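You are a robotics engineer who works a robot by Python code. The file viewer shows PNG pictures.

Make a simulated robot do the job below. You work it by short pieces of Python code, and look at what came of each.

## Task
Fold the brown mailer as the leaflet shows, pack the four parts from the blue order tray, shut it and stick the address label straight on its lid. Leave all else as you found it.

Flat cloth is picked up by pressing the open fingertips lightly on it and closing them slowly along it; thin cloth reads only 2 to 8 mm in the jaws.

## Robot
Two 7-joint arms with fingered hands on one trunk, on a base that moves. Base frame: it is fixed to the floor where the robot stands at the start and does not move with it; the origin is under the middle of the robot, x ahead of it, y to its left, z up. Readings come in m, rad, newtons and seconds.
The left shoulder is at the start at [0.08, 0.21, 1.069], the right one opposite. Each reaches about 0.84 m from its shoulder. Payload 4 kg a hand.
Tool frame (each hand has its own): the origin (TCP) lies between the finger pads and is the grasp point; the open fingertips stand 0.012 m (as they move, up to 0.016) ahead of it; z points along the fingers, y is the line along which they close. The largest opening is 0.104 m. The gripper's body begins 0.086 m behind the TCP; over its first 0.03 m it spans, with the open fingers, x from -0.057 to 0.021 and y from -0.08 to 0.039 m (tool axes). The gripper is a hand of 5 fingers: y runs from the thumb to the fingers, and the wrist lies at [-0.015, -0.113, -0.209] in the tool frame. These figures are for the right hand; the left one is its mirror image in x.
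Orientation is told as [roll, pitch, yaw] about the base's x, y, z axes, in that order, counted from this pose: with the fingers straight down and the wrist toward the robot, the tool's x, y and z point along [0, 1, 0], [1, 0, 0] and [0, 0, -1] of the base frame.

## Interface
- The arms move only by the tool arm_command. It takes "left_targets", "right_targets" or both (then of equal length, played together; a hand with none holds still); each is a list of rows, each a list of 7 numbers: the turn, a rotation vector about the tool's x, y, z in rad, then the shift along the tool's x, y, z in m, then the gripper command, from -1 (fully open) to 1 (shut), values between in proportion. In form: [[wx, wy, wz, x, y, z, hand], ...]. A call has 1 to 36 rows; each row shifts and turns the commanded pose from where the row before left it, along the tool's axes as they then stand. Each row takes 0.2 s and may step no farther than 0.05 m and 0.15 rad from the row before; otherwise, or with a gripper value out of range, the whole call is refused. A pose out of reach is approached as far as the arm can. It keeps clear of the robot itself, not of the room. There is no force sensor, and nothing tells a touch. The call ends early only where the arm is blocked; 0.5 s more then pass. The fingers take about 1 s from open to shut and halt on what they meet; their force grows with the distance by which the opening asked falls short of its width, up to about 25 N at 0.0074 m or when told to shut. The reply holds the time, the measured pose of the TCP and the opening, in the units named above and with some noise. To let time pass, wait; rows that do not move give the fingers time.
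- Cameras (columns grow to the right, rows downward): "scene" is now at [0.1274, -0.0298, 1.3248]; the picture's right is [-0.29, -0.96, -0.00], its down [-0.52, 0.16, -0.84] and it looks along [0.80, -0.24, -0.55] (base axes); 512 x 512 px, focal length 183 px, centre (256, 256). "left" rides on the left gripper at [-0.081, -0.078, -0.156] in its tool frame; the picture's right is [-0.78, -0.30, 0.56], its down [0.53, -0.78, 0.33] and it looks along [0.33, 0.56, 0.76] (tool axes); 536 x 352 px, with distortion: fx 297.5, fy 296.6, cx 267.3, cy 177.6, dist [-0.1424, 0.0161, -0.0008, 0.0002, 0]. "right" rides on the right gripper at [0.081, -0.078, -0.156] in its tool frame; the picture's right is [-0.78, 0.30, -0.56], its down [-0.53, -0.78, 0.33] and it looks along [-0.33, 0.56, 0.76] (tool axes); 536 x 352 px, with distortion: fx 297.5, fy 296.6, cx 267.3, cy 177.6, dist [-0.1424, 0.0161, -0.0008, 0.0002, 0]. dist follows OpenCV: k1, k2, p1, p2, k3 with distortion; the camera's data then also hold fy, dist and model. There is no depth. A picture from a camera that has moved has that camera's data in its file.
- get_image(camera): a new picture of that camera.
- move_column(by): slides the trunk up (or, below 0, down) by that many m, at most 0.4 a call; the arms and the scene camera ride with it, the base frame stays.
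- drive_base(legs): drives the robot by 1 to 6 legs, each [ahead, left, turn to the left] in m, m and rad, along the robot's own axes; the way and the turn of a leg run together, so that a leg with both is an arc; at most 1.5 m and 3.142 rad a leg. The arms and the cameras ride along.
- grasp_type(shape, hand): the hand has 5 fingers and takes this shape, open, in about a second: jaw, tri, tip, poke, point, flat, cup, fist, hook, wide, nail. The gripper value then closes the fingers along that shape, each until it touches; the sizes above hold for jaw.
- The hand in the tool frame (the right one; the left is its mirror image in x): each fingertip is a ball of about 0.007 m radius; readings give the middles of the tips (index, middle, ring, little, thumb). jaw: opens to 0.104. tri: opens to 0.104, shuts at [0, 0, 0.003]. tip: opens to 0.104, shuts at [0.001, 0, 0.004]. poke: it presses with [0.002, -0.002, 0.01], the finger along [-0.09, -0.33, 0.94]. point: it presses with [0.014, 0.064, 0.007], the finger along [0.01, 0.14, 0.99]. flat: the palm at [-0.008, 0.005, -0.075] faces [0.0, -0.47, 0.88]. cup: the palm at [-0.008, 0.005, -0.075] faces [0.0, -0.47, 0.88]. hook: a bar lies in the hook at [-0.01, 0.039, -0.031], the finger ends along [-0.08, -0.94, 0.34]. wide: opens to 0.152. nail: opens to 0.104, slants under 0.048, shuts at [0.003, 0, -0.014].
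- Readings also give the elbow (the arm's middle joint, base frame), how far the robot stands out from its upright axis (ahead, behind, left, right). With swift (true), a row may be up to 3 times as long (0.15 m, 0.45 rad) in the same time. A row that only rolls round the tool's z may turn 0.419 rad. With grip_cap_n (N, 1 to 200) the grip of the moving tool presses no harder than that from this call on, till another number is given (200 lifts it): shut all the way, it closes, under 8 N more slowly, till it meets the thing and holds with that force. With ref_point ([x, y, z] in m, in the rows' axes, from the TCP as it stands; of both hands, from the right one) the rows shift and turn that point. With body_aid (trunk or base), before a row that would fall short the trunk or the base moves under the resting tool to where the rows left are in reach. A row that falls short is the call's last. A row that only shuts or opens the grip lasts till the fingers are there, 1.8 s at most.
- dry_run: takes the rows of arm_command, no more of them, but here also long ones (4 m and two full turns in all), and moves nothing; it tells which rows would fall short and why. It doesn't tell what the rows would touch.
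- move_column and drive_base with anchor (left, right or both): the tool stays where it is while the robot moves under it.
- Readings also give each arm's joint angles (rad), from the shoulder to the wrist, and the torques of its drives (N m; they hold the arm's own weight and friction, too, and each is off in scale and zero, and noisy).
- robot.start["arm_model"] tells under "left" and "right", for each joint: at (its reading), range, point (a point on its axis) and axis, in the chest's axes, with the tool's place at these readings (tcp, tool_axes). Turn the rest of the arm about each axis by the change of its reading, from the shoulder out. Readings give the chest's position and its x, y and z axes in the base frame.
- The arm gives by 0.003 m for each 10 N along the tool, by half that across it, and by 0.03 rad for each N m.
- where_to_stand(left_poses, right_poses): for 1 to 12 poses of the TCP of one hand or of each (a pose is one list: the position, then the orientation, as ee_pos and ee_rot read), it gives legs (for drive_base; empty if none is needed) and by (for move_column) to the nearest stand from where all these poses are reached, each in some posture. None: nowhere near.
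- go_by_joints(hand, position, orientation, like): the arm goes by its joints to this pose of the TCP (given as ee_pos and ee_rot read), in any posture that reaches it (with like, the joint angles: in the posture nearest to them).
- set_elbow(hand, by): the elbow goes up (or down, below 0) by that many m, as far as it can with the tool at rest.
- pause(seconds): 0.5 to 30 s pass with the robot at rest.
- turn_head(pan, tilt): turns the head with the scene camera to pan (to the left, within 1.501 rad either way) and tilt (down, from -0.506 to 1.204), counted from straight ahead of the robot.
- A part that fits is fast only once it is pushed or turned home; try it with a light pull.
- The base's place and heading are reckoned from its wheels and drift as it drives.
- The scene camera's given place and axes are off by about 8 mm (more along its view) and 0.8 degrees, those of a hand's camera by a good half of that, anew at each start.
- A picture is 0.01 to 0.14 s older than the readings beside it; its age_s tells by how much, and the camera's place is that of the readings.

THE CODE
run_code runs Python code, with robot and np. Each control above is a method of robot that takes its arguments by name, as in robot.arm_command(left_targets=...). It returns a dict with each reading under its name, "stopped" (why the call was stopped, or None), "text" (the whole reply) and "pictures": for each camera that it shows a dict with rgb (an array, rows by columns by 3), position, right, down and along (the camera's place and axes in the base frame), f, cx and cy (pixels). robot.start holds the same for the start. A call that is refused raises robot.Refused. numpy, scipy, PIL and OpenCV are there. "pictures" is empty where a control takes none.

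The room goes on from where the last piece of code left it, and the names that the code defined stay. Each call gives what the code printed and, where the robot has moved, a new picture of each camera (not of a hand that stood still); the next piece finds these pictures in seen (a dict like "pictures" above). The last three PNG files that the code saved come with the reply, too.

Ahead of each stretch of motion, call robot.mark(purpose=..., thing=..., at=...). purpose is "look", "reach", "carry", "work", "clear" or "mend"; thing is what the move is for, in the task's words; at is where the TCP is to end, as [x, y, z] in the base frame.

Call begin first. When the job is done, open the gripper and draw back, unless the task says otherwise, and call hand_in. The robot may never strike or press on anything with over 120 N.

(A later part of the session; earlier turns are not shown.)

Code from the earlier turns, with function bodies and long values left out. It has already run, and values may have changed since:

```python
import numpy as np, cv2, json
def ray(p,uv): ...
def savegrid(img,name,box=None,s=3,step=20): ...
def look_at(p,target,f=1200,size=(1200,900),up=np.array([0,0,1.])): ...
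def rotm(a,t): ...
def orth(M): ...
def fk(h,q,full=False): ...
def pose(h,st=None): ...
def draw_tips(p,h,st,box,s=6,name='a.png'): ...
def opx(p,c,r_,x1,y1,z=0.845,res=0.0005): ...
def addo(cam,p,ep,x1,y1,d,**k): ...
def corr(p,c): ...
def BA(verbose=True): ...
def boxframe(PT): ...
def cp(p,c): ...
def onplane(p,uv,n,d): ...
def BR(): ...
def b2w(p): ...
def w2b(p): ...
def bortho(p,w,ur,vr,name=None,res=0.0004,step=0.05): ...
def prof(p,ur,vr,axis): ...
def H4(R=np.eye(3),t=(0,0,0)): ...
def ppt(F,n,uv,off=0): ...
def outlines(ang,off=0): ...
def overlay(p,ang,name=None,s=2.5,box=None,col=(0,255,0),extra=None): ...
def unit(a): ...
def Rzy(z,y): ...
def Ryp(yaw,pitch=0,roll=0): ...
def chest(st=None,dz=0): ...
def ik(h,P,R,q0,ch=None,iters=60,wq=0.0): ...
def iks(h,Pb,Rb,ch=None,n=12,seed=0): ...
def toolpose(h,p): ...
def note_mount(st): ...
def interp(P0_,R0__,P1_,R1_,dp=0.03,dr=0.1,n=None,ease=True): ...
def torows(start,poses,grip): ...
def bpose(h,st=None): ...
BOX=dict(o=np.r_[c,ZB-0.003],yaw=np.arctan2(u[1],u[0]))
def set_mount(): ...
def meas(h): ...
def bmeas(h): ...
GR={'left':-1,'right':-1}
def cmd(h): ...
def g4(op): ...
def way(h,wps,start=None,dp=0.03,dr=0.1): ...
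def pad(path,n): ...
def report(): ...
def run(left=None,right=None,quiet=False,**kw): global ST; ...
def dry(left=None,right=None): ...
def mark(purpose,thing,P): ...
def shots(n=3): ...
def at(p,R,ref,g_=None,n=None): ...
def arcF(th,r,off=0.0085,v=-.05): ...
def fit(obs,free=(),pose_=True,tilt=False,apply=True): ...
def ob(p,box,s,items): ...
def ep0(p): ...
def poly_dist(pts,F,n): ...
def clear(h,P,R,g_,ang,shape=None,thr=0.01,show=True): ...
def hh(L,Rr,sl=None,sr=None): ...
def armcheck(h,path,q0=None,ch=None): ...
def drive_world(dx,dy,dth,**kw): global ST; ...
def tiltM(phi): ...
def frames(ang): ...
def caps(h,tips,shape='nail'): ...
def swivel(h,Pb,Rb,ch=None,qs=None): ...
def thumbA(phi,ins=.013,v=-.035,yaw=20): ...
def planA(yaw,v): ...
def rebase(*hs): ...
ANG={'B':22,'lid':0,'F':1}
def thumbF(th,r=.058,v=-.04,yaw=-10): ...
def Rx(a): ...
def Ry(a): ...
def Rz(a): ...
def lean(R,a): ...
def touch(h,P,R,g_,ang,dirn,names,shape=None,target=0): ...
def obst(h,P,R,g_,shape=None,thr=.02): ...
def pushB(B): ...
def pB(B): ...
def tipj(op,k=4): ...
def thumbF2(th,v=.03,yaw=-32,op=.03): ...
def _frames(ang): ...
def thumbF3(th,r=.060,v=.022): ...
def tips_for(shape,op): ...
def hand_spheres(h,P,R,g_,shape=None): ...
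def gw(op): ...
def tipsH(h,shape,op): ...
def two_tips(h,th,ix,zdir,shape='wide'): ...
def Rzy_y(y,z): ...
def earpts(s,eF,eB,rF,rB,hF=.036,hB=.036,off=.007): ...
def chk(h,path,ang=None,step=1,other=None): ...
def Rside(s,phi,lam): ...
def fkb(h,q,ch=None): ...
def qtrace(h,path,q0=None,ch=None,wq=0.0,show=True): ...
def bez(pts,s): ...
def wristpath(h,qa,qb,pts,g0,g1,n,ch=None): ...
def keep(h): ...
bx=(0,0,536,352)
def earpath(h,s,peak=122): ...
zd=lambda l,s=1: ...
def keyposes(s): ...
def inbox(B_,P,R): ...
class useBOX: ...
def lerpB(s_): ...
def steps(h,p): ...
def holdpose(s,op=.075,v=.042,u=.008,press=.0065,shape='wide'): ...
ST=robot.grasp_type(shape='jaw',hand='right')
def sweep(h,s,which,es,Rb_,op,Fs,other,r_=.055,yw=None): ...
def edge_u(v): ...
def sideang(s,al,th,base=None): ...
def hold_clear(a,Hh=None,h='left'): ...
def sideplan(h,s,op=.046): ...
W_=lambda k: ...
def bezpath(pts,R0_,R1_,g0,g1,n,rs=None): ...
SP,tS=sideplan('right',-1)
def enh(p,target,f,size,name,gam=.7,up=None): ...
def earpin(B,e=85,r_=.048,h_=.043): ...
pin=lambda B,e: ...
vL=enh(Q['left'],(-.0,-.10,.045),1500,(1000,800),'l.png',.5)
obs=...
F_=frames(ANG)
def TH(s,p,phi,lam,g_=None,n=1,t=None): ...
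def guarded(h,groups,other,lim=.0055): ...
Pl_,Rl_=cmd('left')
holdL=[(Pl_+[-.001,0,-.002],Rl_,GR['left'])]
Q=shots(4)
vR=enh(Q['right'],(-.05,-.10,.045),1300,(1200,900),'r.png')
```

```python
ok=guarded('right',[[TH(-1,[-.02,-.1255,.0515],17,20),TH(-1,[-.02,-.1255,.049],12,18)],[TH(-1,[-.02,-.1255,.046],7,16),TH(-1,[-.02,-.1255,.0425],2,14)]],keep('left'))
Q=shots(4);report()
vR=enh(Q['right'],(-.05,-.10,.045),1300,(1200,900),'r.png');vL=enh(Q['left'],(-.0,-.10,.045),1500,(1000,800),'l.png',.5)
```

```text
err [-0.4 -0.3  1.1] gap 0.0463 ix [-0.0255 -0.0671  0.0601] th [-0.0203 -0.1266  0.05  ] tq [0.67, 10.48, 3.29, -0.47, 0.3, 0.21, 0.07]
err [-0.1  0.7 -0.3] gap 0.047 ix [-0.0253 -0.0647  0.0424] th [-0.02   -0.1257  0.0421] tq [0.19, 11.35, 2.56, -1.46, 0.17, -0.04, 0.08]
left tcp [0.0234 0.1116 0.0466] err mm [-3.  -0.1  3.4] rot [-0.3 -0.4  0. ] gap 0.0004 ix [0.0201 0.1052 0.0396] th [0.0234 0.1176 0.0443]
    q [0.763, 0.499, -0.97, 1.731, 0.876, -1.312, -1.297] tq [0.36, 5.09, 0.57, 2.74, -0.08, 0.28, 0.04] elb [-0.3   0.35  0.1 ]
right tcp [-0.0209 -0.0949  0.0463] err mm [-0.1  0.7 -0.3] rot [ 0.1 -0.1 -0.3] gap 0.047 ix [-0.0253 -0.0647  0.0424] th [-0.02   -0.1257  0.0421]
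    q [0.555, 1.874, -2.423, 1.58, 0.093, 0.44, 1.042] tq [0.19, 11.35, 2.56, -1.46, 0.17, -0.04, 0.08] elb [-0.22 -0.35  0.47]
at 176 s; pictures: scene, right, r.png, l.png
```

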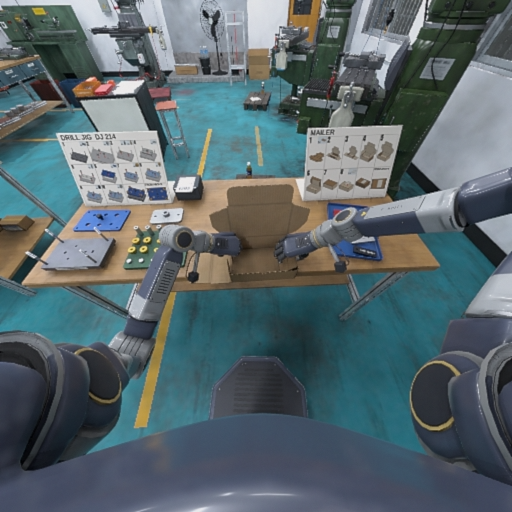

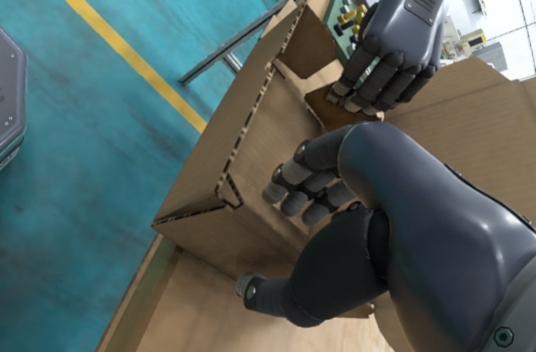

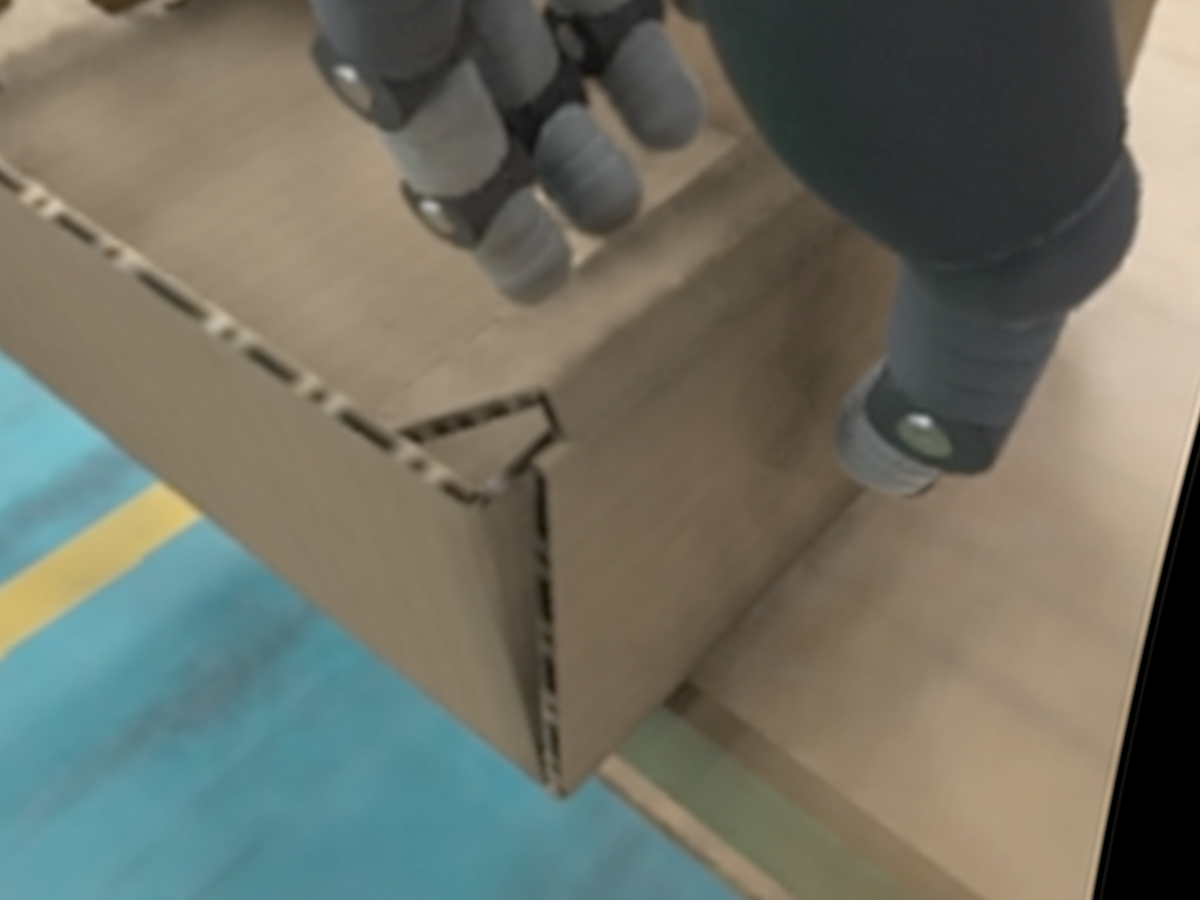

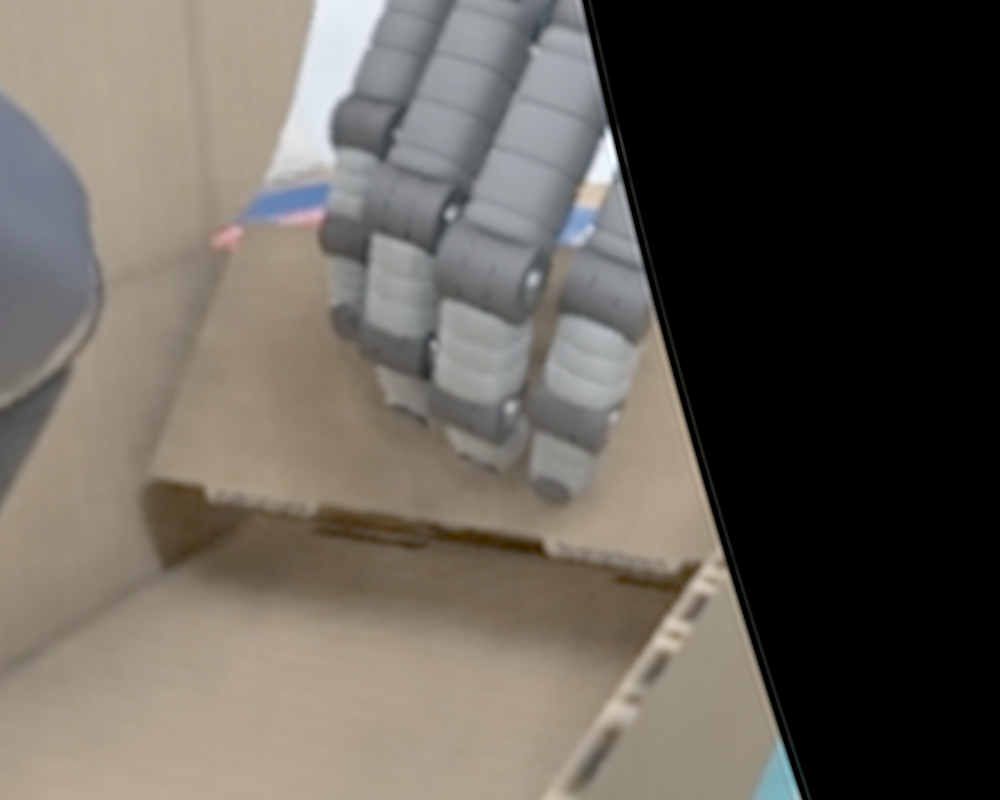

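```python
Pr_,Rr_=cmd('right');R0s=Rside(-1,0,12)
mark('work','right inner wall',np.array([-.02,-.113,.03]))
ok=guarded('right',[[(Pr_+[0,-.004,-.004],Rside(-1,1,13),g4(.038),1),(Pr_+[0,-.009,-.009],R0s,g4(.029),1),(Pr_+[0,-.009,-.009],R0s,g4(.029),1)]],keep('left'))
print(ST['right_fingertips'])
Q=shots(4);report()
vR=enh(Q['right'],(-.05,-.10,.045),1300,(1200,900),'r.png');vL=enh(Q['left'],(-.0,-.10,.045),1500,(1000,800),'l.png',.5)
```

```text
err [-0.1 -1.2  1. ] gap 0.0366 ix [-0.0261 -0.0788  0.0335] th [-0.0219 -0.1264  0.0367] tq [0.91, 12.42, 2.04, -1.81, 0.13, 0.01, 0.06]
[[0.0064, 0.027, 0.0039], [-0.0108, 0.0262, 0.005], [-0.028, 0.0223, 0.0004], [-0.0413, 0.024, -0.0118], [0.0013, -0.0206, 0.0018]]
left tcp [0.0235 0.1112 0.0464] err mm [-2.8 -0.6  3.2] rot [-0.2 -0.4 -0. ] gap 0.0004 ix [0.0203 0.1048 0.0394] th [0.0236 0.1172 0.0442]
    q [0.764, 0.497, -0.97, 1.73, 0.878, -1.312, -1.297] tq [0.54, 4.87, 0.48, 2.52, -0.09, 0.3, 0.1] elb [-0.3   0.35  0.1 ]
right tcp [-0.0209 -0.1058  0.0387] err mm [-0.1 -1.2  1. ] rot [-0.  -0.5 -0.4] gap 0.0366 ix [-0.0261 -0.0788  0.0335] th [-0.0219 -0.1264  0.0367]
    q [0.536, 1.869, -2.447, 1.55, 0.037, 0.463, 1.107] tq [0.91, 12.42, 2.04, -1.81, 0.13, 0.01, 0.06] elb [-0.21 -0.34  0.47]
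at 177 s; pictures: scene, right, r.png, l.png
```

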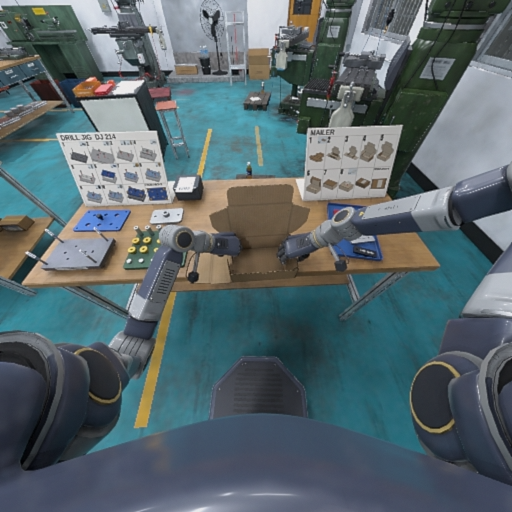

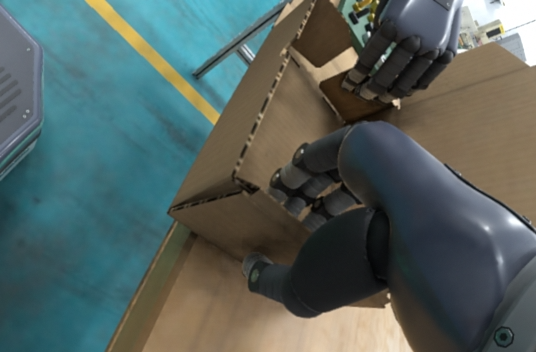

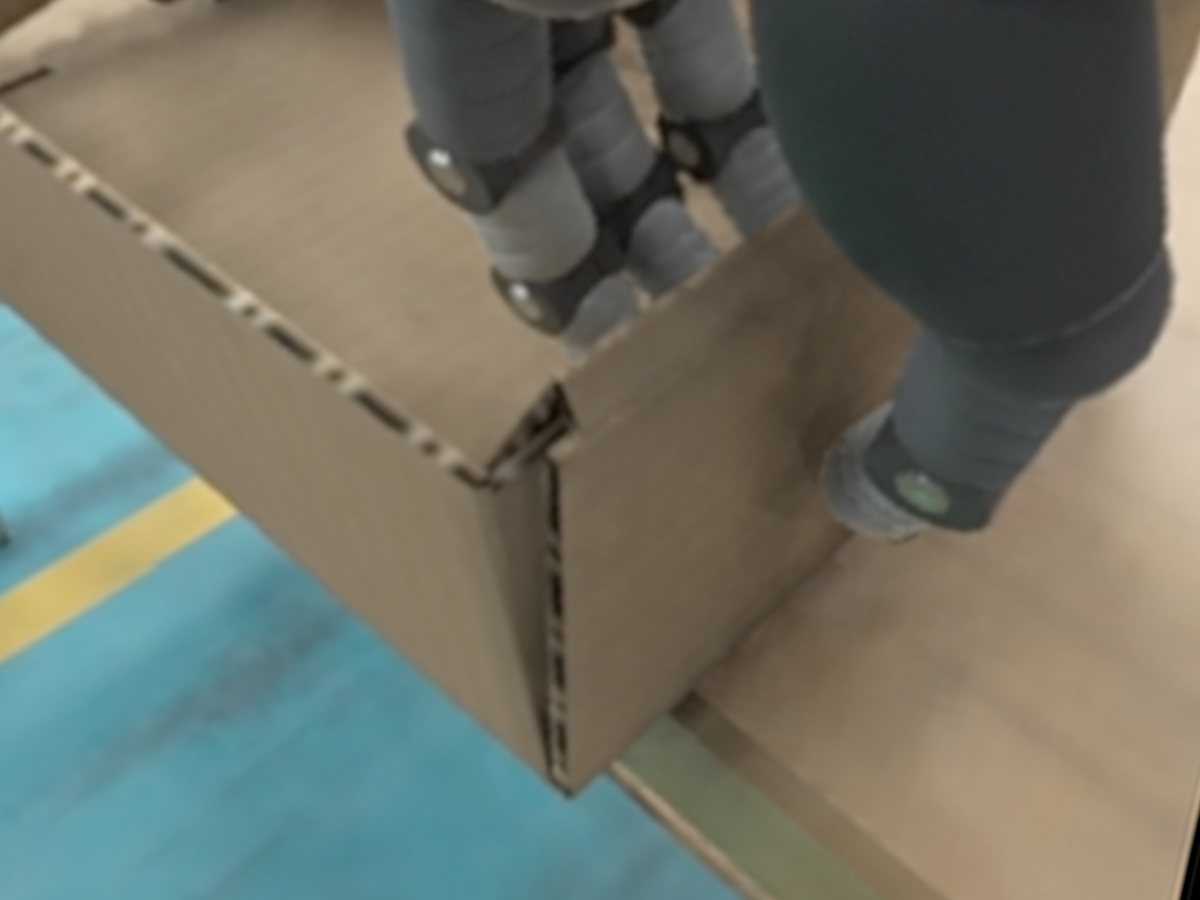

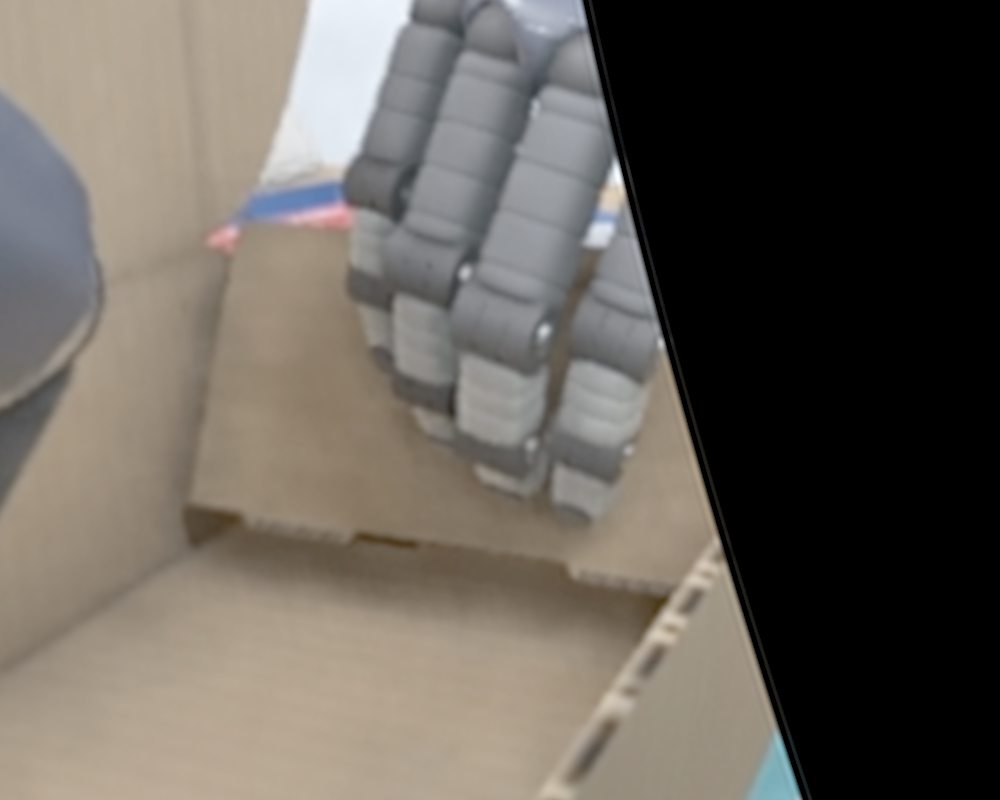

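```python
Pr_,Rr_=cmd('right')
ok=guarded('right',[[(Pr_+[0,-.007,-.003],Rr_,g4(.02),2),(Pr_+[0,-.013,-.005],Rr_,g4(.012),2)]],keep('left'))
print(ST['right_fingertips'])
Q=shots(4);report()
vR=enh(Q['right'],(-.05,-.10,.045),1300,(1200,900),'r.png');vL=enh(Q['left'],(-.0,-.10,.03),2200,(1100,800),'l.png',.5)
```

```text
err [-0.4  0.2  0.8] gap 0.024 ix [-0.0254 -0.0984  0.0287] th [-0.0219 -0.1276  0.033 ] tq [1.82, 11.73, 1.7, -1.84, -0.1, 0.1, 0.06]
[[0.0053, 0.019, 0.0037], [-0.0107, 0.0191, 0.0033], [-0.0278, 0.0199, -0.0002], [-0.0433, 0.0166, -0.0118], [0.0008, -0.0102, 0.0002]]
left tcp [0.0252 0.1101 0.0474] err mm [-1.2 -1.6  4.2] rot [-0.1 -0.4 -0.3] gap 0.0004 ix [0.0212 0.1049 0.0416] th [0.0263 0.1167 0.0453]
    q [0.764, 0.494, -0.974, 1.728, 0.878, -1.311, -1.304] tq [1.39, 5.49, 1.0, 2.38, -0.47, 0.25, 0.15] elb [-0.3   0.35  0.1 ]
right tcp [-0.0211 -0.1174  0.0334] err mm [-0.4  0.2  0.8] rot [ 0.1 -0.  -0.3] gap 0.024 ix [-0.0254 -0.0984  0.0287] th [-0.0219 -0.1276  0.033 ]
    q [0.6, 1.813, -2.386, 1.527, -0.131, 0.494, 1.201] tq [1.82, 11.73, 1.7, -1.84, -0.1, 0.1, 0.06] elb [-0.22 -0.36  0.46]
at 179 s; pictures: scene, right, r.png, l.png
```

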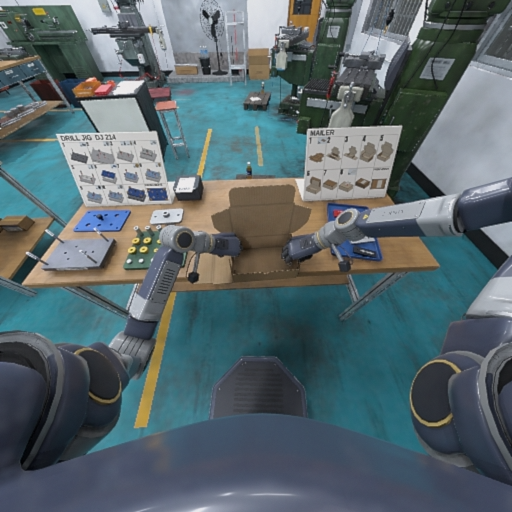

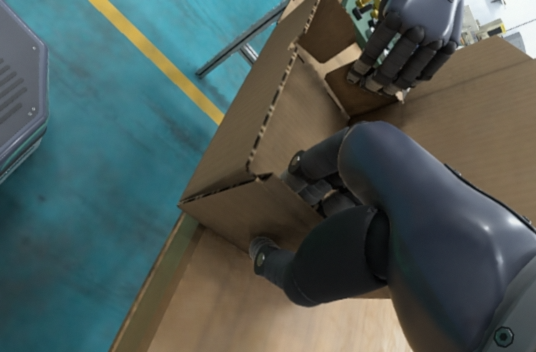

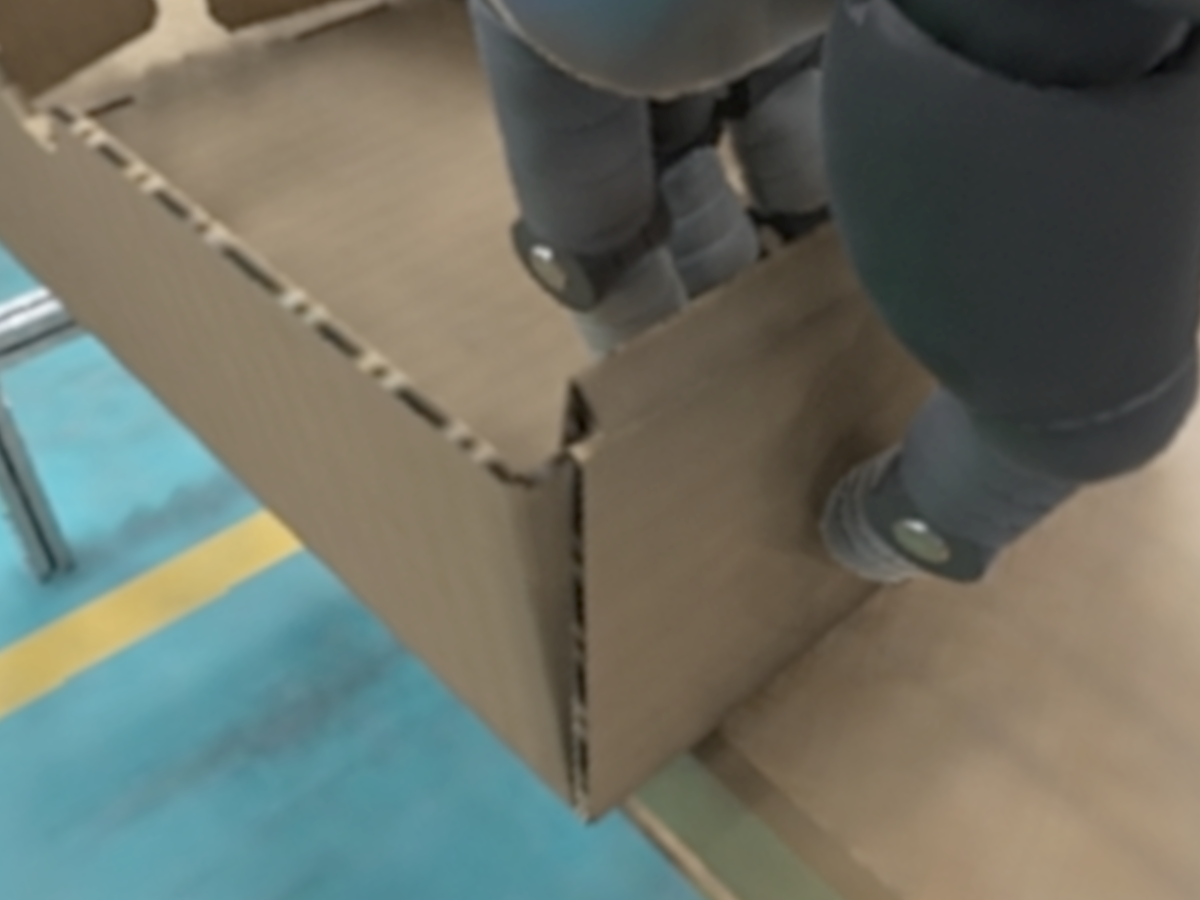

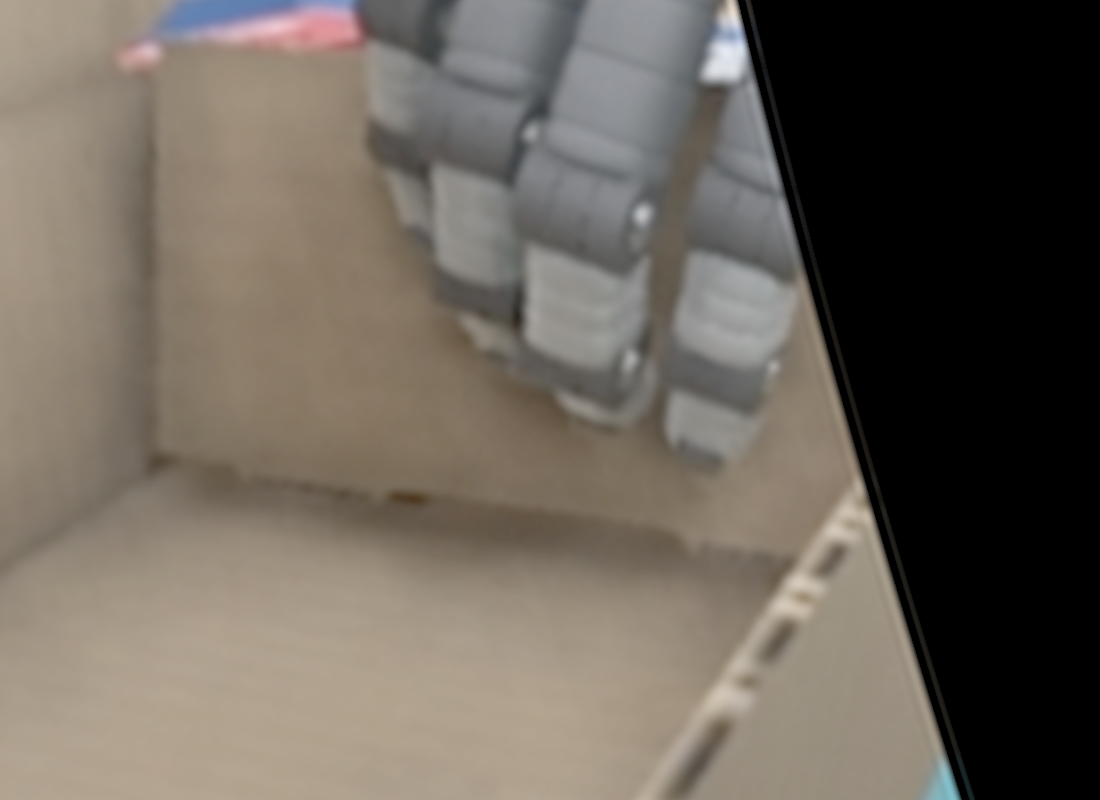

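```python
Pr_,Rr_=cmd('right')
ok=guarded('right',[[(Pr_+[0,-.002,-.001],Rr_,g4(.004),2),(Pr_+[0,-.002,-.001],Rr_,g4(.004),2)]],keep('left'))
print(ST['right_fingertips'])
Q=shots(6);report()
vR=enh(Q['right'],(-.05,-.11,.045),1500,(1200,900),'r.png');vL=enh(Q['left'],(.01,-.10,.03),2400,(1100,800),'l.png',.5)
```

```text
err [-0.3 -2.  -1.4] gap 0.0145 ix [-0.0258 -0.108   0.0262] th [-0.0215 -0.126   0.03  ] tq [0.67, 12.48, 2.92, -2.49, 0.39, -0.14, 0.17]
[[0.0055, 0.0136, 0.003], [-0.0116, 0.0137, 0.0026], [-0.028, 0.0144, -0.0007], [-0.0435, 0.0142, -0.0121], [0.0005, -0.0044, 0.0002]]
left tcp [0.0251 0.11   0.0474] err mm [-1.2 -1.7  4.2] rot [-0.1 -0.4 -0.3] gap 0.0004 ix [0.0212 0.1048 0.0416] th [0.0263 0.1166 0.0453]
    q [0.764, 0.496, -0.972, 1.726, 0.88, -1.311, -1.304] tq [1.27, 5.3, 0.89, 2.62, -0.42, 0.29, 0.15] elb [-0.3   0.35  0.1 ]
right tcp [-0.0211 -0.1216  0.0303] err mm [-0.3 -2.  -1.4] rot [-0.1  0.  -0.1] gap 0.0145 ix [-0.0258 -0.108   0.0262] th [-0.0215 -0.126   0.03  ]
    q [0.602, 1.808, -2.389, 1.518, -0.134, 0.503, 1.194] tq [0.67, 12.48, 2.92, -2.49, 0.39, -0.14, 0.17] elb [-0.22 -0.36  0.46]
at 180 s; pictures: scene, right, r.png, l.png
```

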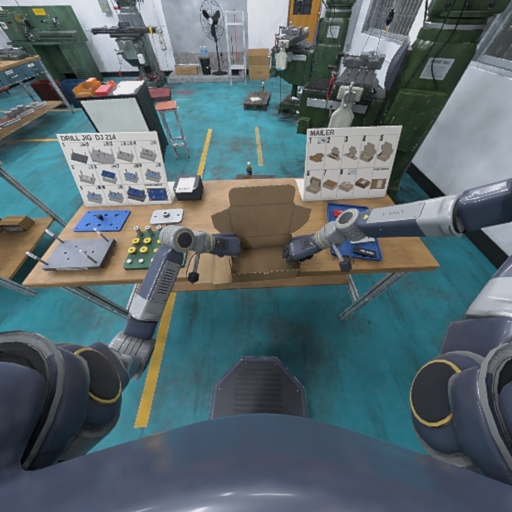

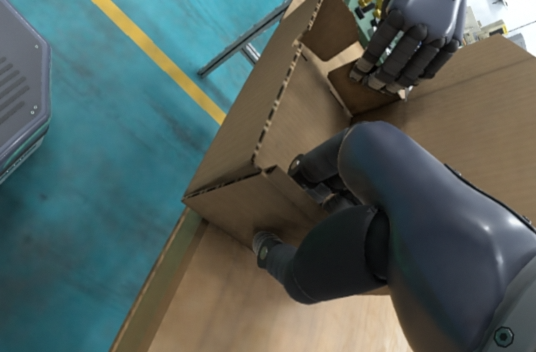

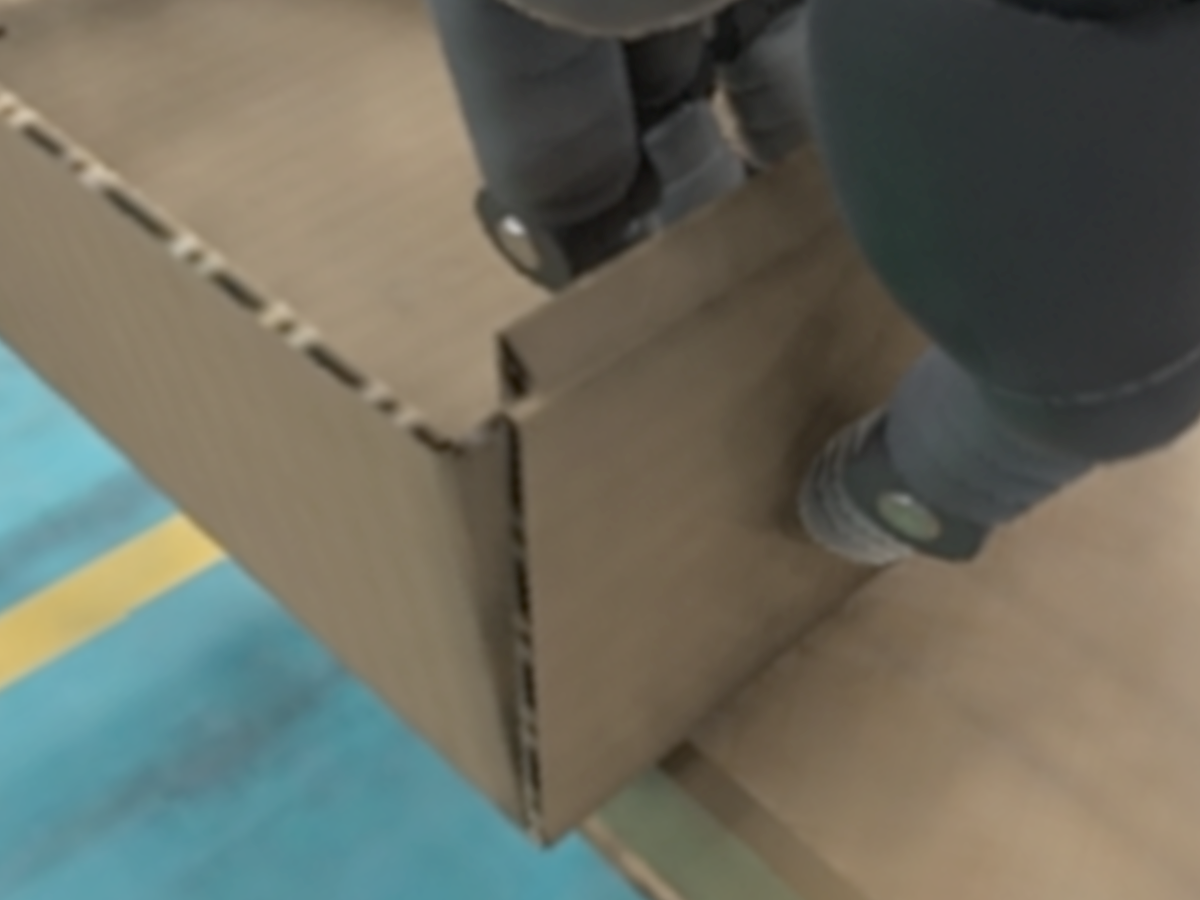

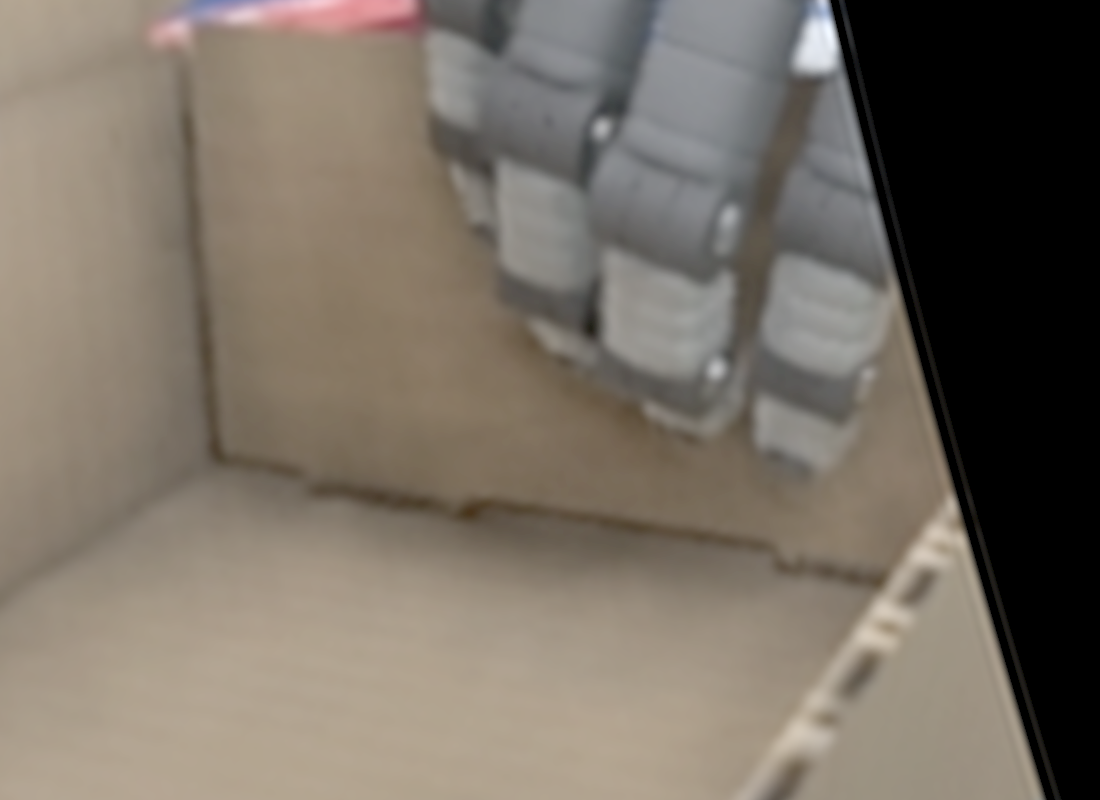

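```python
ANG.update(TR=55,IR=125,SR=90,B=89)
oR=[(vR,np.array(px,float),n,uv,off) for px,n,uv,off in[((503,338),'IR',(-.0715,-.1935),0),((514,420),'SR',(-.0746,-.187),0),((538,843),'SR',(-.0746,-.1154),0),((700,742),'SR',((-.07,-.1154),(.07,-.1154)),-.001),((452,448),'F',(-.146,-.112),0),((190,250),'F',((-.146,-.02),(-.146,-.1)),0),((300,622),'F',((-.0746,-.02),(-.0746,-.1)),-.001),((700,212),'IR',((-.07,-.1935),(.07,-.1935)),0)]]
oL=[(vL,np.array(px,float),n,uv,off) for px,n,uv,off in[((218,453),'IR',(.0685,-.263),-.0013),((650,523),'IR',((-.06,-.263),(.06,-.263)),-.0013),((195,28),'IR',(.0715,-.1935),0),((100,535),'base',((.0733,-.1),(.0733,0)),.0013)]]
fit(oR+oL,('F','SR','TR','IR'),apply=False);fit(oR,('F','SR','TR'),apply=True)
ANG['IR']=180-ANG['TR']
F_=frames(ANG);print(ANG,ppt(F_,'IR',(0,-.1935)),ppt(F_,'IR',(0,-.263)));report()
overlay(vR,ANG,'r.png',1);overlay(vL,ANG,'l.png',1,extra=[np.array([u,v,.003]) for u in(.055,.0245,-.0245) for v in(-.107,-.111)])
```

```text
shift mm (box) [ 1.2 -7.2 -0. ] dyaw 1.0 tilt [ 0. -0.] {'F': np.float64(84.4), 'SR': np.float64(91.2), 'TR': np.float64(52.9), 'IR': np.float64(123.9)} res [  1.   -5.4   5.8 -10.3  12.4  10.2   5.3  -6.7  -6.1   2.3  -5.9  -1.9
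   7.2   7.4   4.1   4.5  -4.7  12.2]
shift mm (box) [ 1.6 -7.8 -0. ] dyaw 0.55 tilt [ 0. -0.] {'F': np.float64(84.7), 'SR': np.float64(91.1), 'TR': np.float64(52.1)} res [-1.  -2.4  2.8 -6.5  9.3 13.   3.8 -8.1 -5.9  4.  -6.8 -4.7]
{'B': 89, 'lid': 0, 'F': np.float64(84.71632467448468), 'dL': 0, 'tuck': 0, 'eFL': 85, 'eBL': 89, 'eFR': 90, 'eBR': 90, 'SR': np.float64(91.07136194181805), 'TR': np.float64(52.05581058656672), 'IR': np.float64(127.94418941343328)} [ 0.         -0.10886144  0.07698775] [ 0.         -0.11016093  0.0074999 ]
left tcp [0.0247 0.1176 0.0474] err mm [-1.3 -1.7  4.2] rot [-0.1 -0.4 -0.3] gap 0.0004 ix [0.0207 0.1124 0.0416] th [0.0259 0.1241 0.0453]
    q [0.764, 0.496, -0.972, 1.726, 0.88, -1.311, -1.304] tq [1.27, 5.3, 0.89, 2.62, -0.42, 0.29, 0.15] elb [-0.3   0.36  0.1 ]
right tcp [-0.0237 -0.1136  0.0303] err mm [-0.3 -2.  -1.4] rot [-0.1  0.  -0.1] gap 0.0145 ix [-0.0283 -0.0999  0.0262] th [-0.0242 -0.118   0.03  ]
    q [0.602, 1.808, -2.389, 1.518, -0.134, 0.503, 1.194] tq [0.67, 12.48, 2.92, -2.49, 0.39, -0.14, 0.17] elb [-0.22 -0.35  0.46]
at 180 s; pictures: r.png, l.png
```

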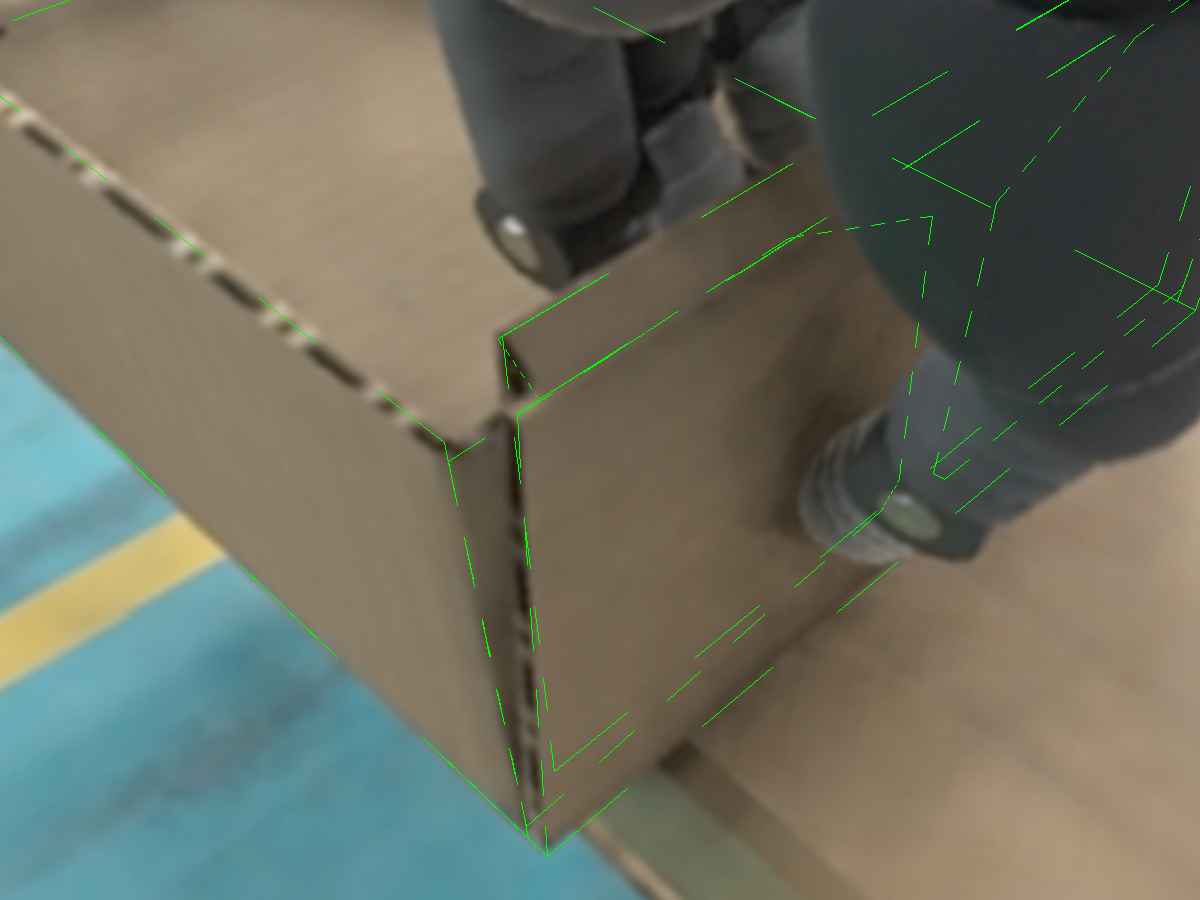

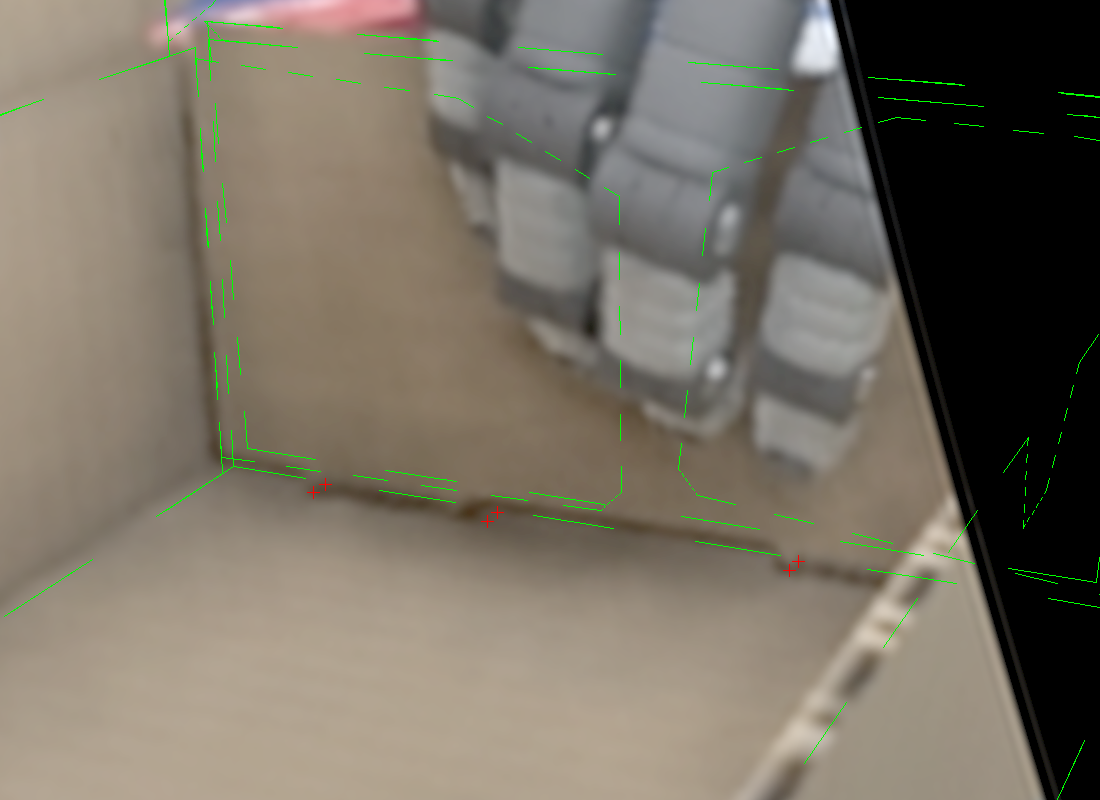

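```python
BOX['o']=BOX['o']+BR()@np.array([0,.0025,0]);report()
P_,R_=bmeas('right');pic=Q['right']
savegrid(pic['rgb'],'r.png',(220,100,480,330),4)
cam=R_.T@(w2b(pic['position'])-P_);print(cam)
def onx(px,x0=0):
    d=R_.T@BR().T@ray(pic,np.array(px,float));return cam+d*(x0-cam[0])/d[0]
for px in[(262,240),(285,255),(297,300),(300,245),(320,222),(345,210),(370,207),(388,225),(388,270),(340,292),(310,305)]: print(px,np.round(onx(px),3))
print('apex in tool',R_.T@(np.array([-.03,-.1105,.0785])-P_))
```

```text
left tcp [0.0247 0.1151 0.0474] err mm [-1.3 -1.7  4.2] rot [-0.1 -0.4 -0.3] gap 0.0004 ix [0.0207 0.1099 0.0416] th [0.0259 0.1216 0.0453]
    q [0.764, 0.496, -0.972, 1.726, 0.88, -1.311, -1.304] tq [1.27, 5.3, 0.89, 2.62, -0.42, 0.29, 0.15] elb [-0.3   0.35  0.1 ]
right tcp [-0.0237 -0.1161  0.0303] err mm [-0.3 -2.  -1.4] rot [-0.1  0.  -0.1] gap 0.0145 ix [-0.0283 -0.1024  0.0262] th [-0.0242 -0.1205  0.03  ]
    q [0.602, 1.808, -2.389, 1.518, -0.134, 0.503, 1.194] tq [0.67, 12.48, 2.92, -2.49, 0.39, -0.14, 0.17] elb [-0.22 -0.36  0.46]
[ 0.08175769 -0.0758811  -0.15197825]
(262, 240) [ 0.    -0.002  0.006]
(285, 255) [ 0.    -0.017 -0.025]
(297, 300) [ 0.    -0.042 -0.045]
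(300, 245) [ 0.    -0.013 -0.036]
(320, 222) [ 0.    -0.002 -0.048]
(345, 210) [ 0.    -0.    -0.064]
(370, 207) [ 0.    -0.003 -0.079]
(388, 225) [ 0.    -0.015 -0.089]
(388, 270) [ 0.    -0.033 -0.09 ]
(340, 292) [ 0.   -0.04 -0.07]
(310, 305) [ 0.    -0.045 -0.054]
apex in tool [-0.00379792  0.00542066 -0.04851112]
at 180 s; pictures: r.png
```

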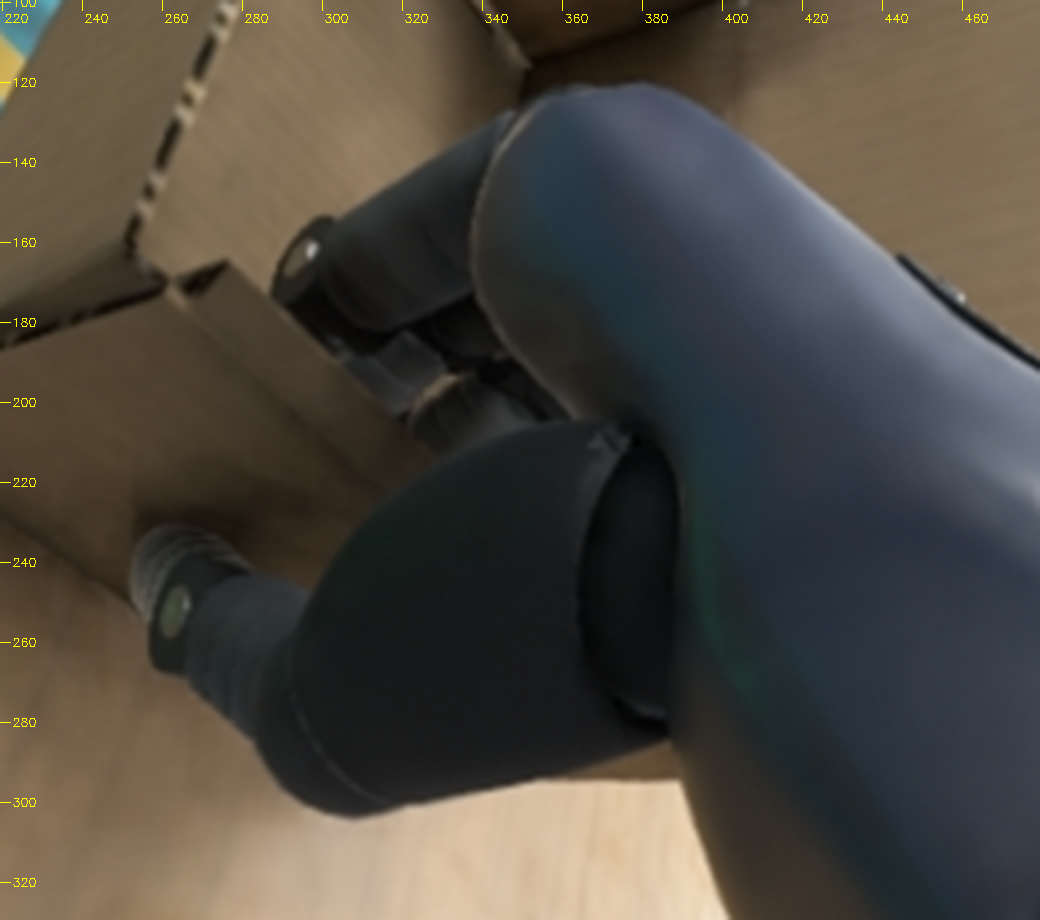

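```python
Pr_,Rr_=cmd('right');gr=GR['right'];tip=Pr_+Rr_@np.array([0,.004,.002])
def about(tip,R_,dw,dv=0,du=0): return (tip+[du,dv,dw]-R_@np.array([0,.004,.002]),R_,gr,2)
ok=guarded('right',[[about(tip,Rside(-1,-4,12),-.007)]],keep('left'),lim=.008)
print(ST['right_fingertips'])
Q=shots(6)
vR=enh(Q['right'],(-.05,-.11,.045),1500,(1200,900),'r.png');vL=enh(Q['left'],(.01,-.10,.03),2400,(1100,800),'l.png',.5)
```

```text
err [-0.2 -2.1  3.6] gap 0.0144 ix [-0.0287 -0.1034  0.0235] th [-0.024  -0.1205  0.0286] tq [-0.19, 8.09, 0.88, -0.36, -0.05, -0.18, 0.07]
[[0.006, 0.013, 0.003], [-0.0112, 0.014, 0.0032], [-0.028, 0.0146, -0.001], [-0.0431, 0.0134, -0.0135], [0.0005, -0.0044, 0.0002]]
at 181 s; pictures: scene, right, r.png, l.png
```

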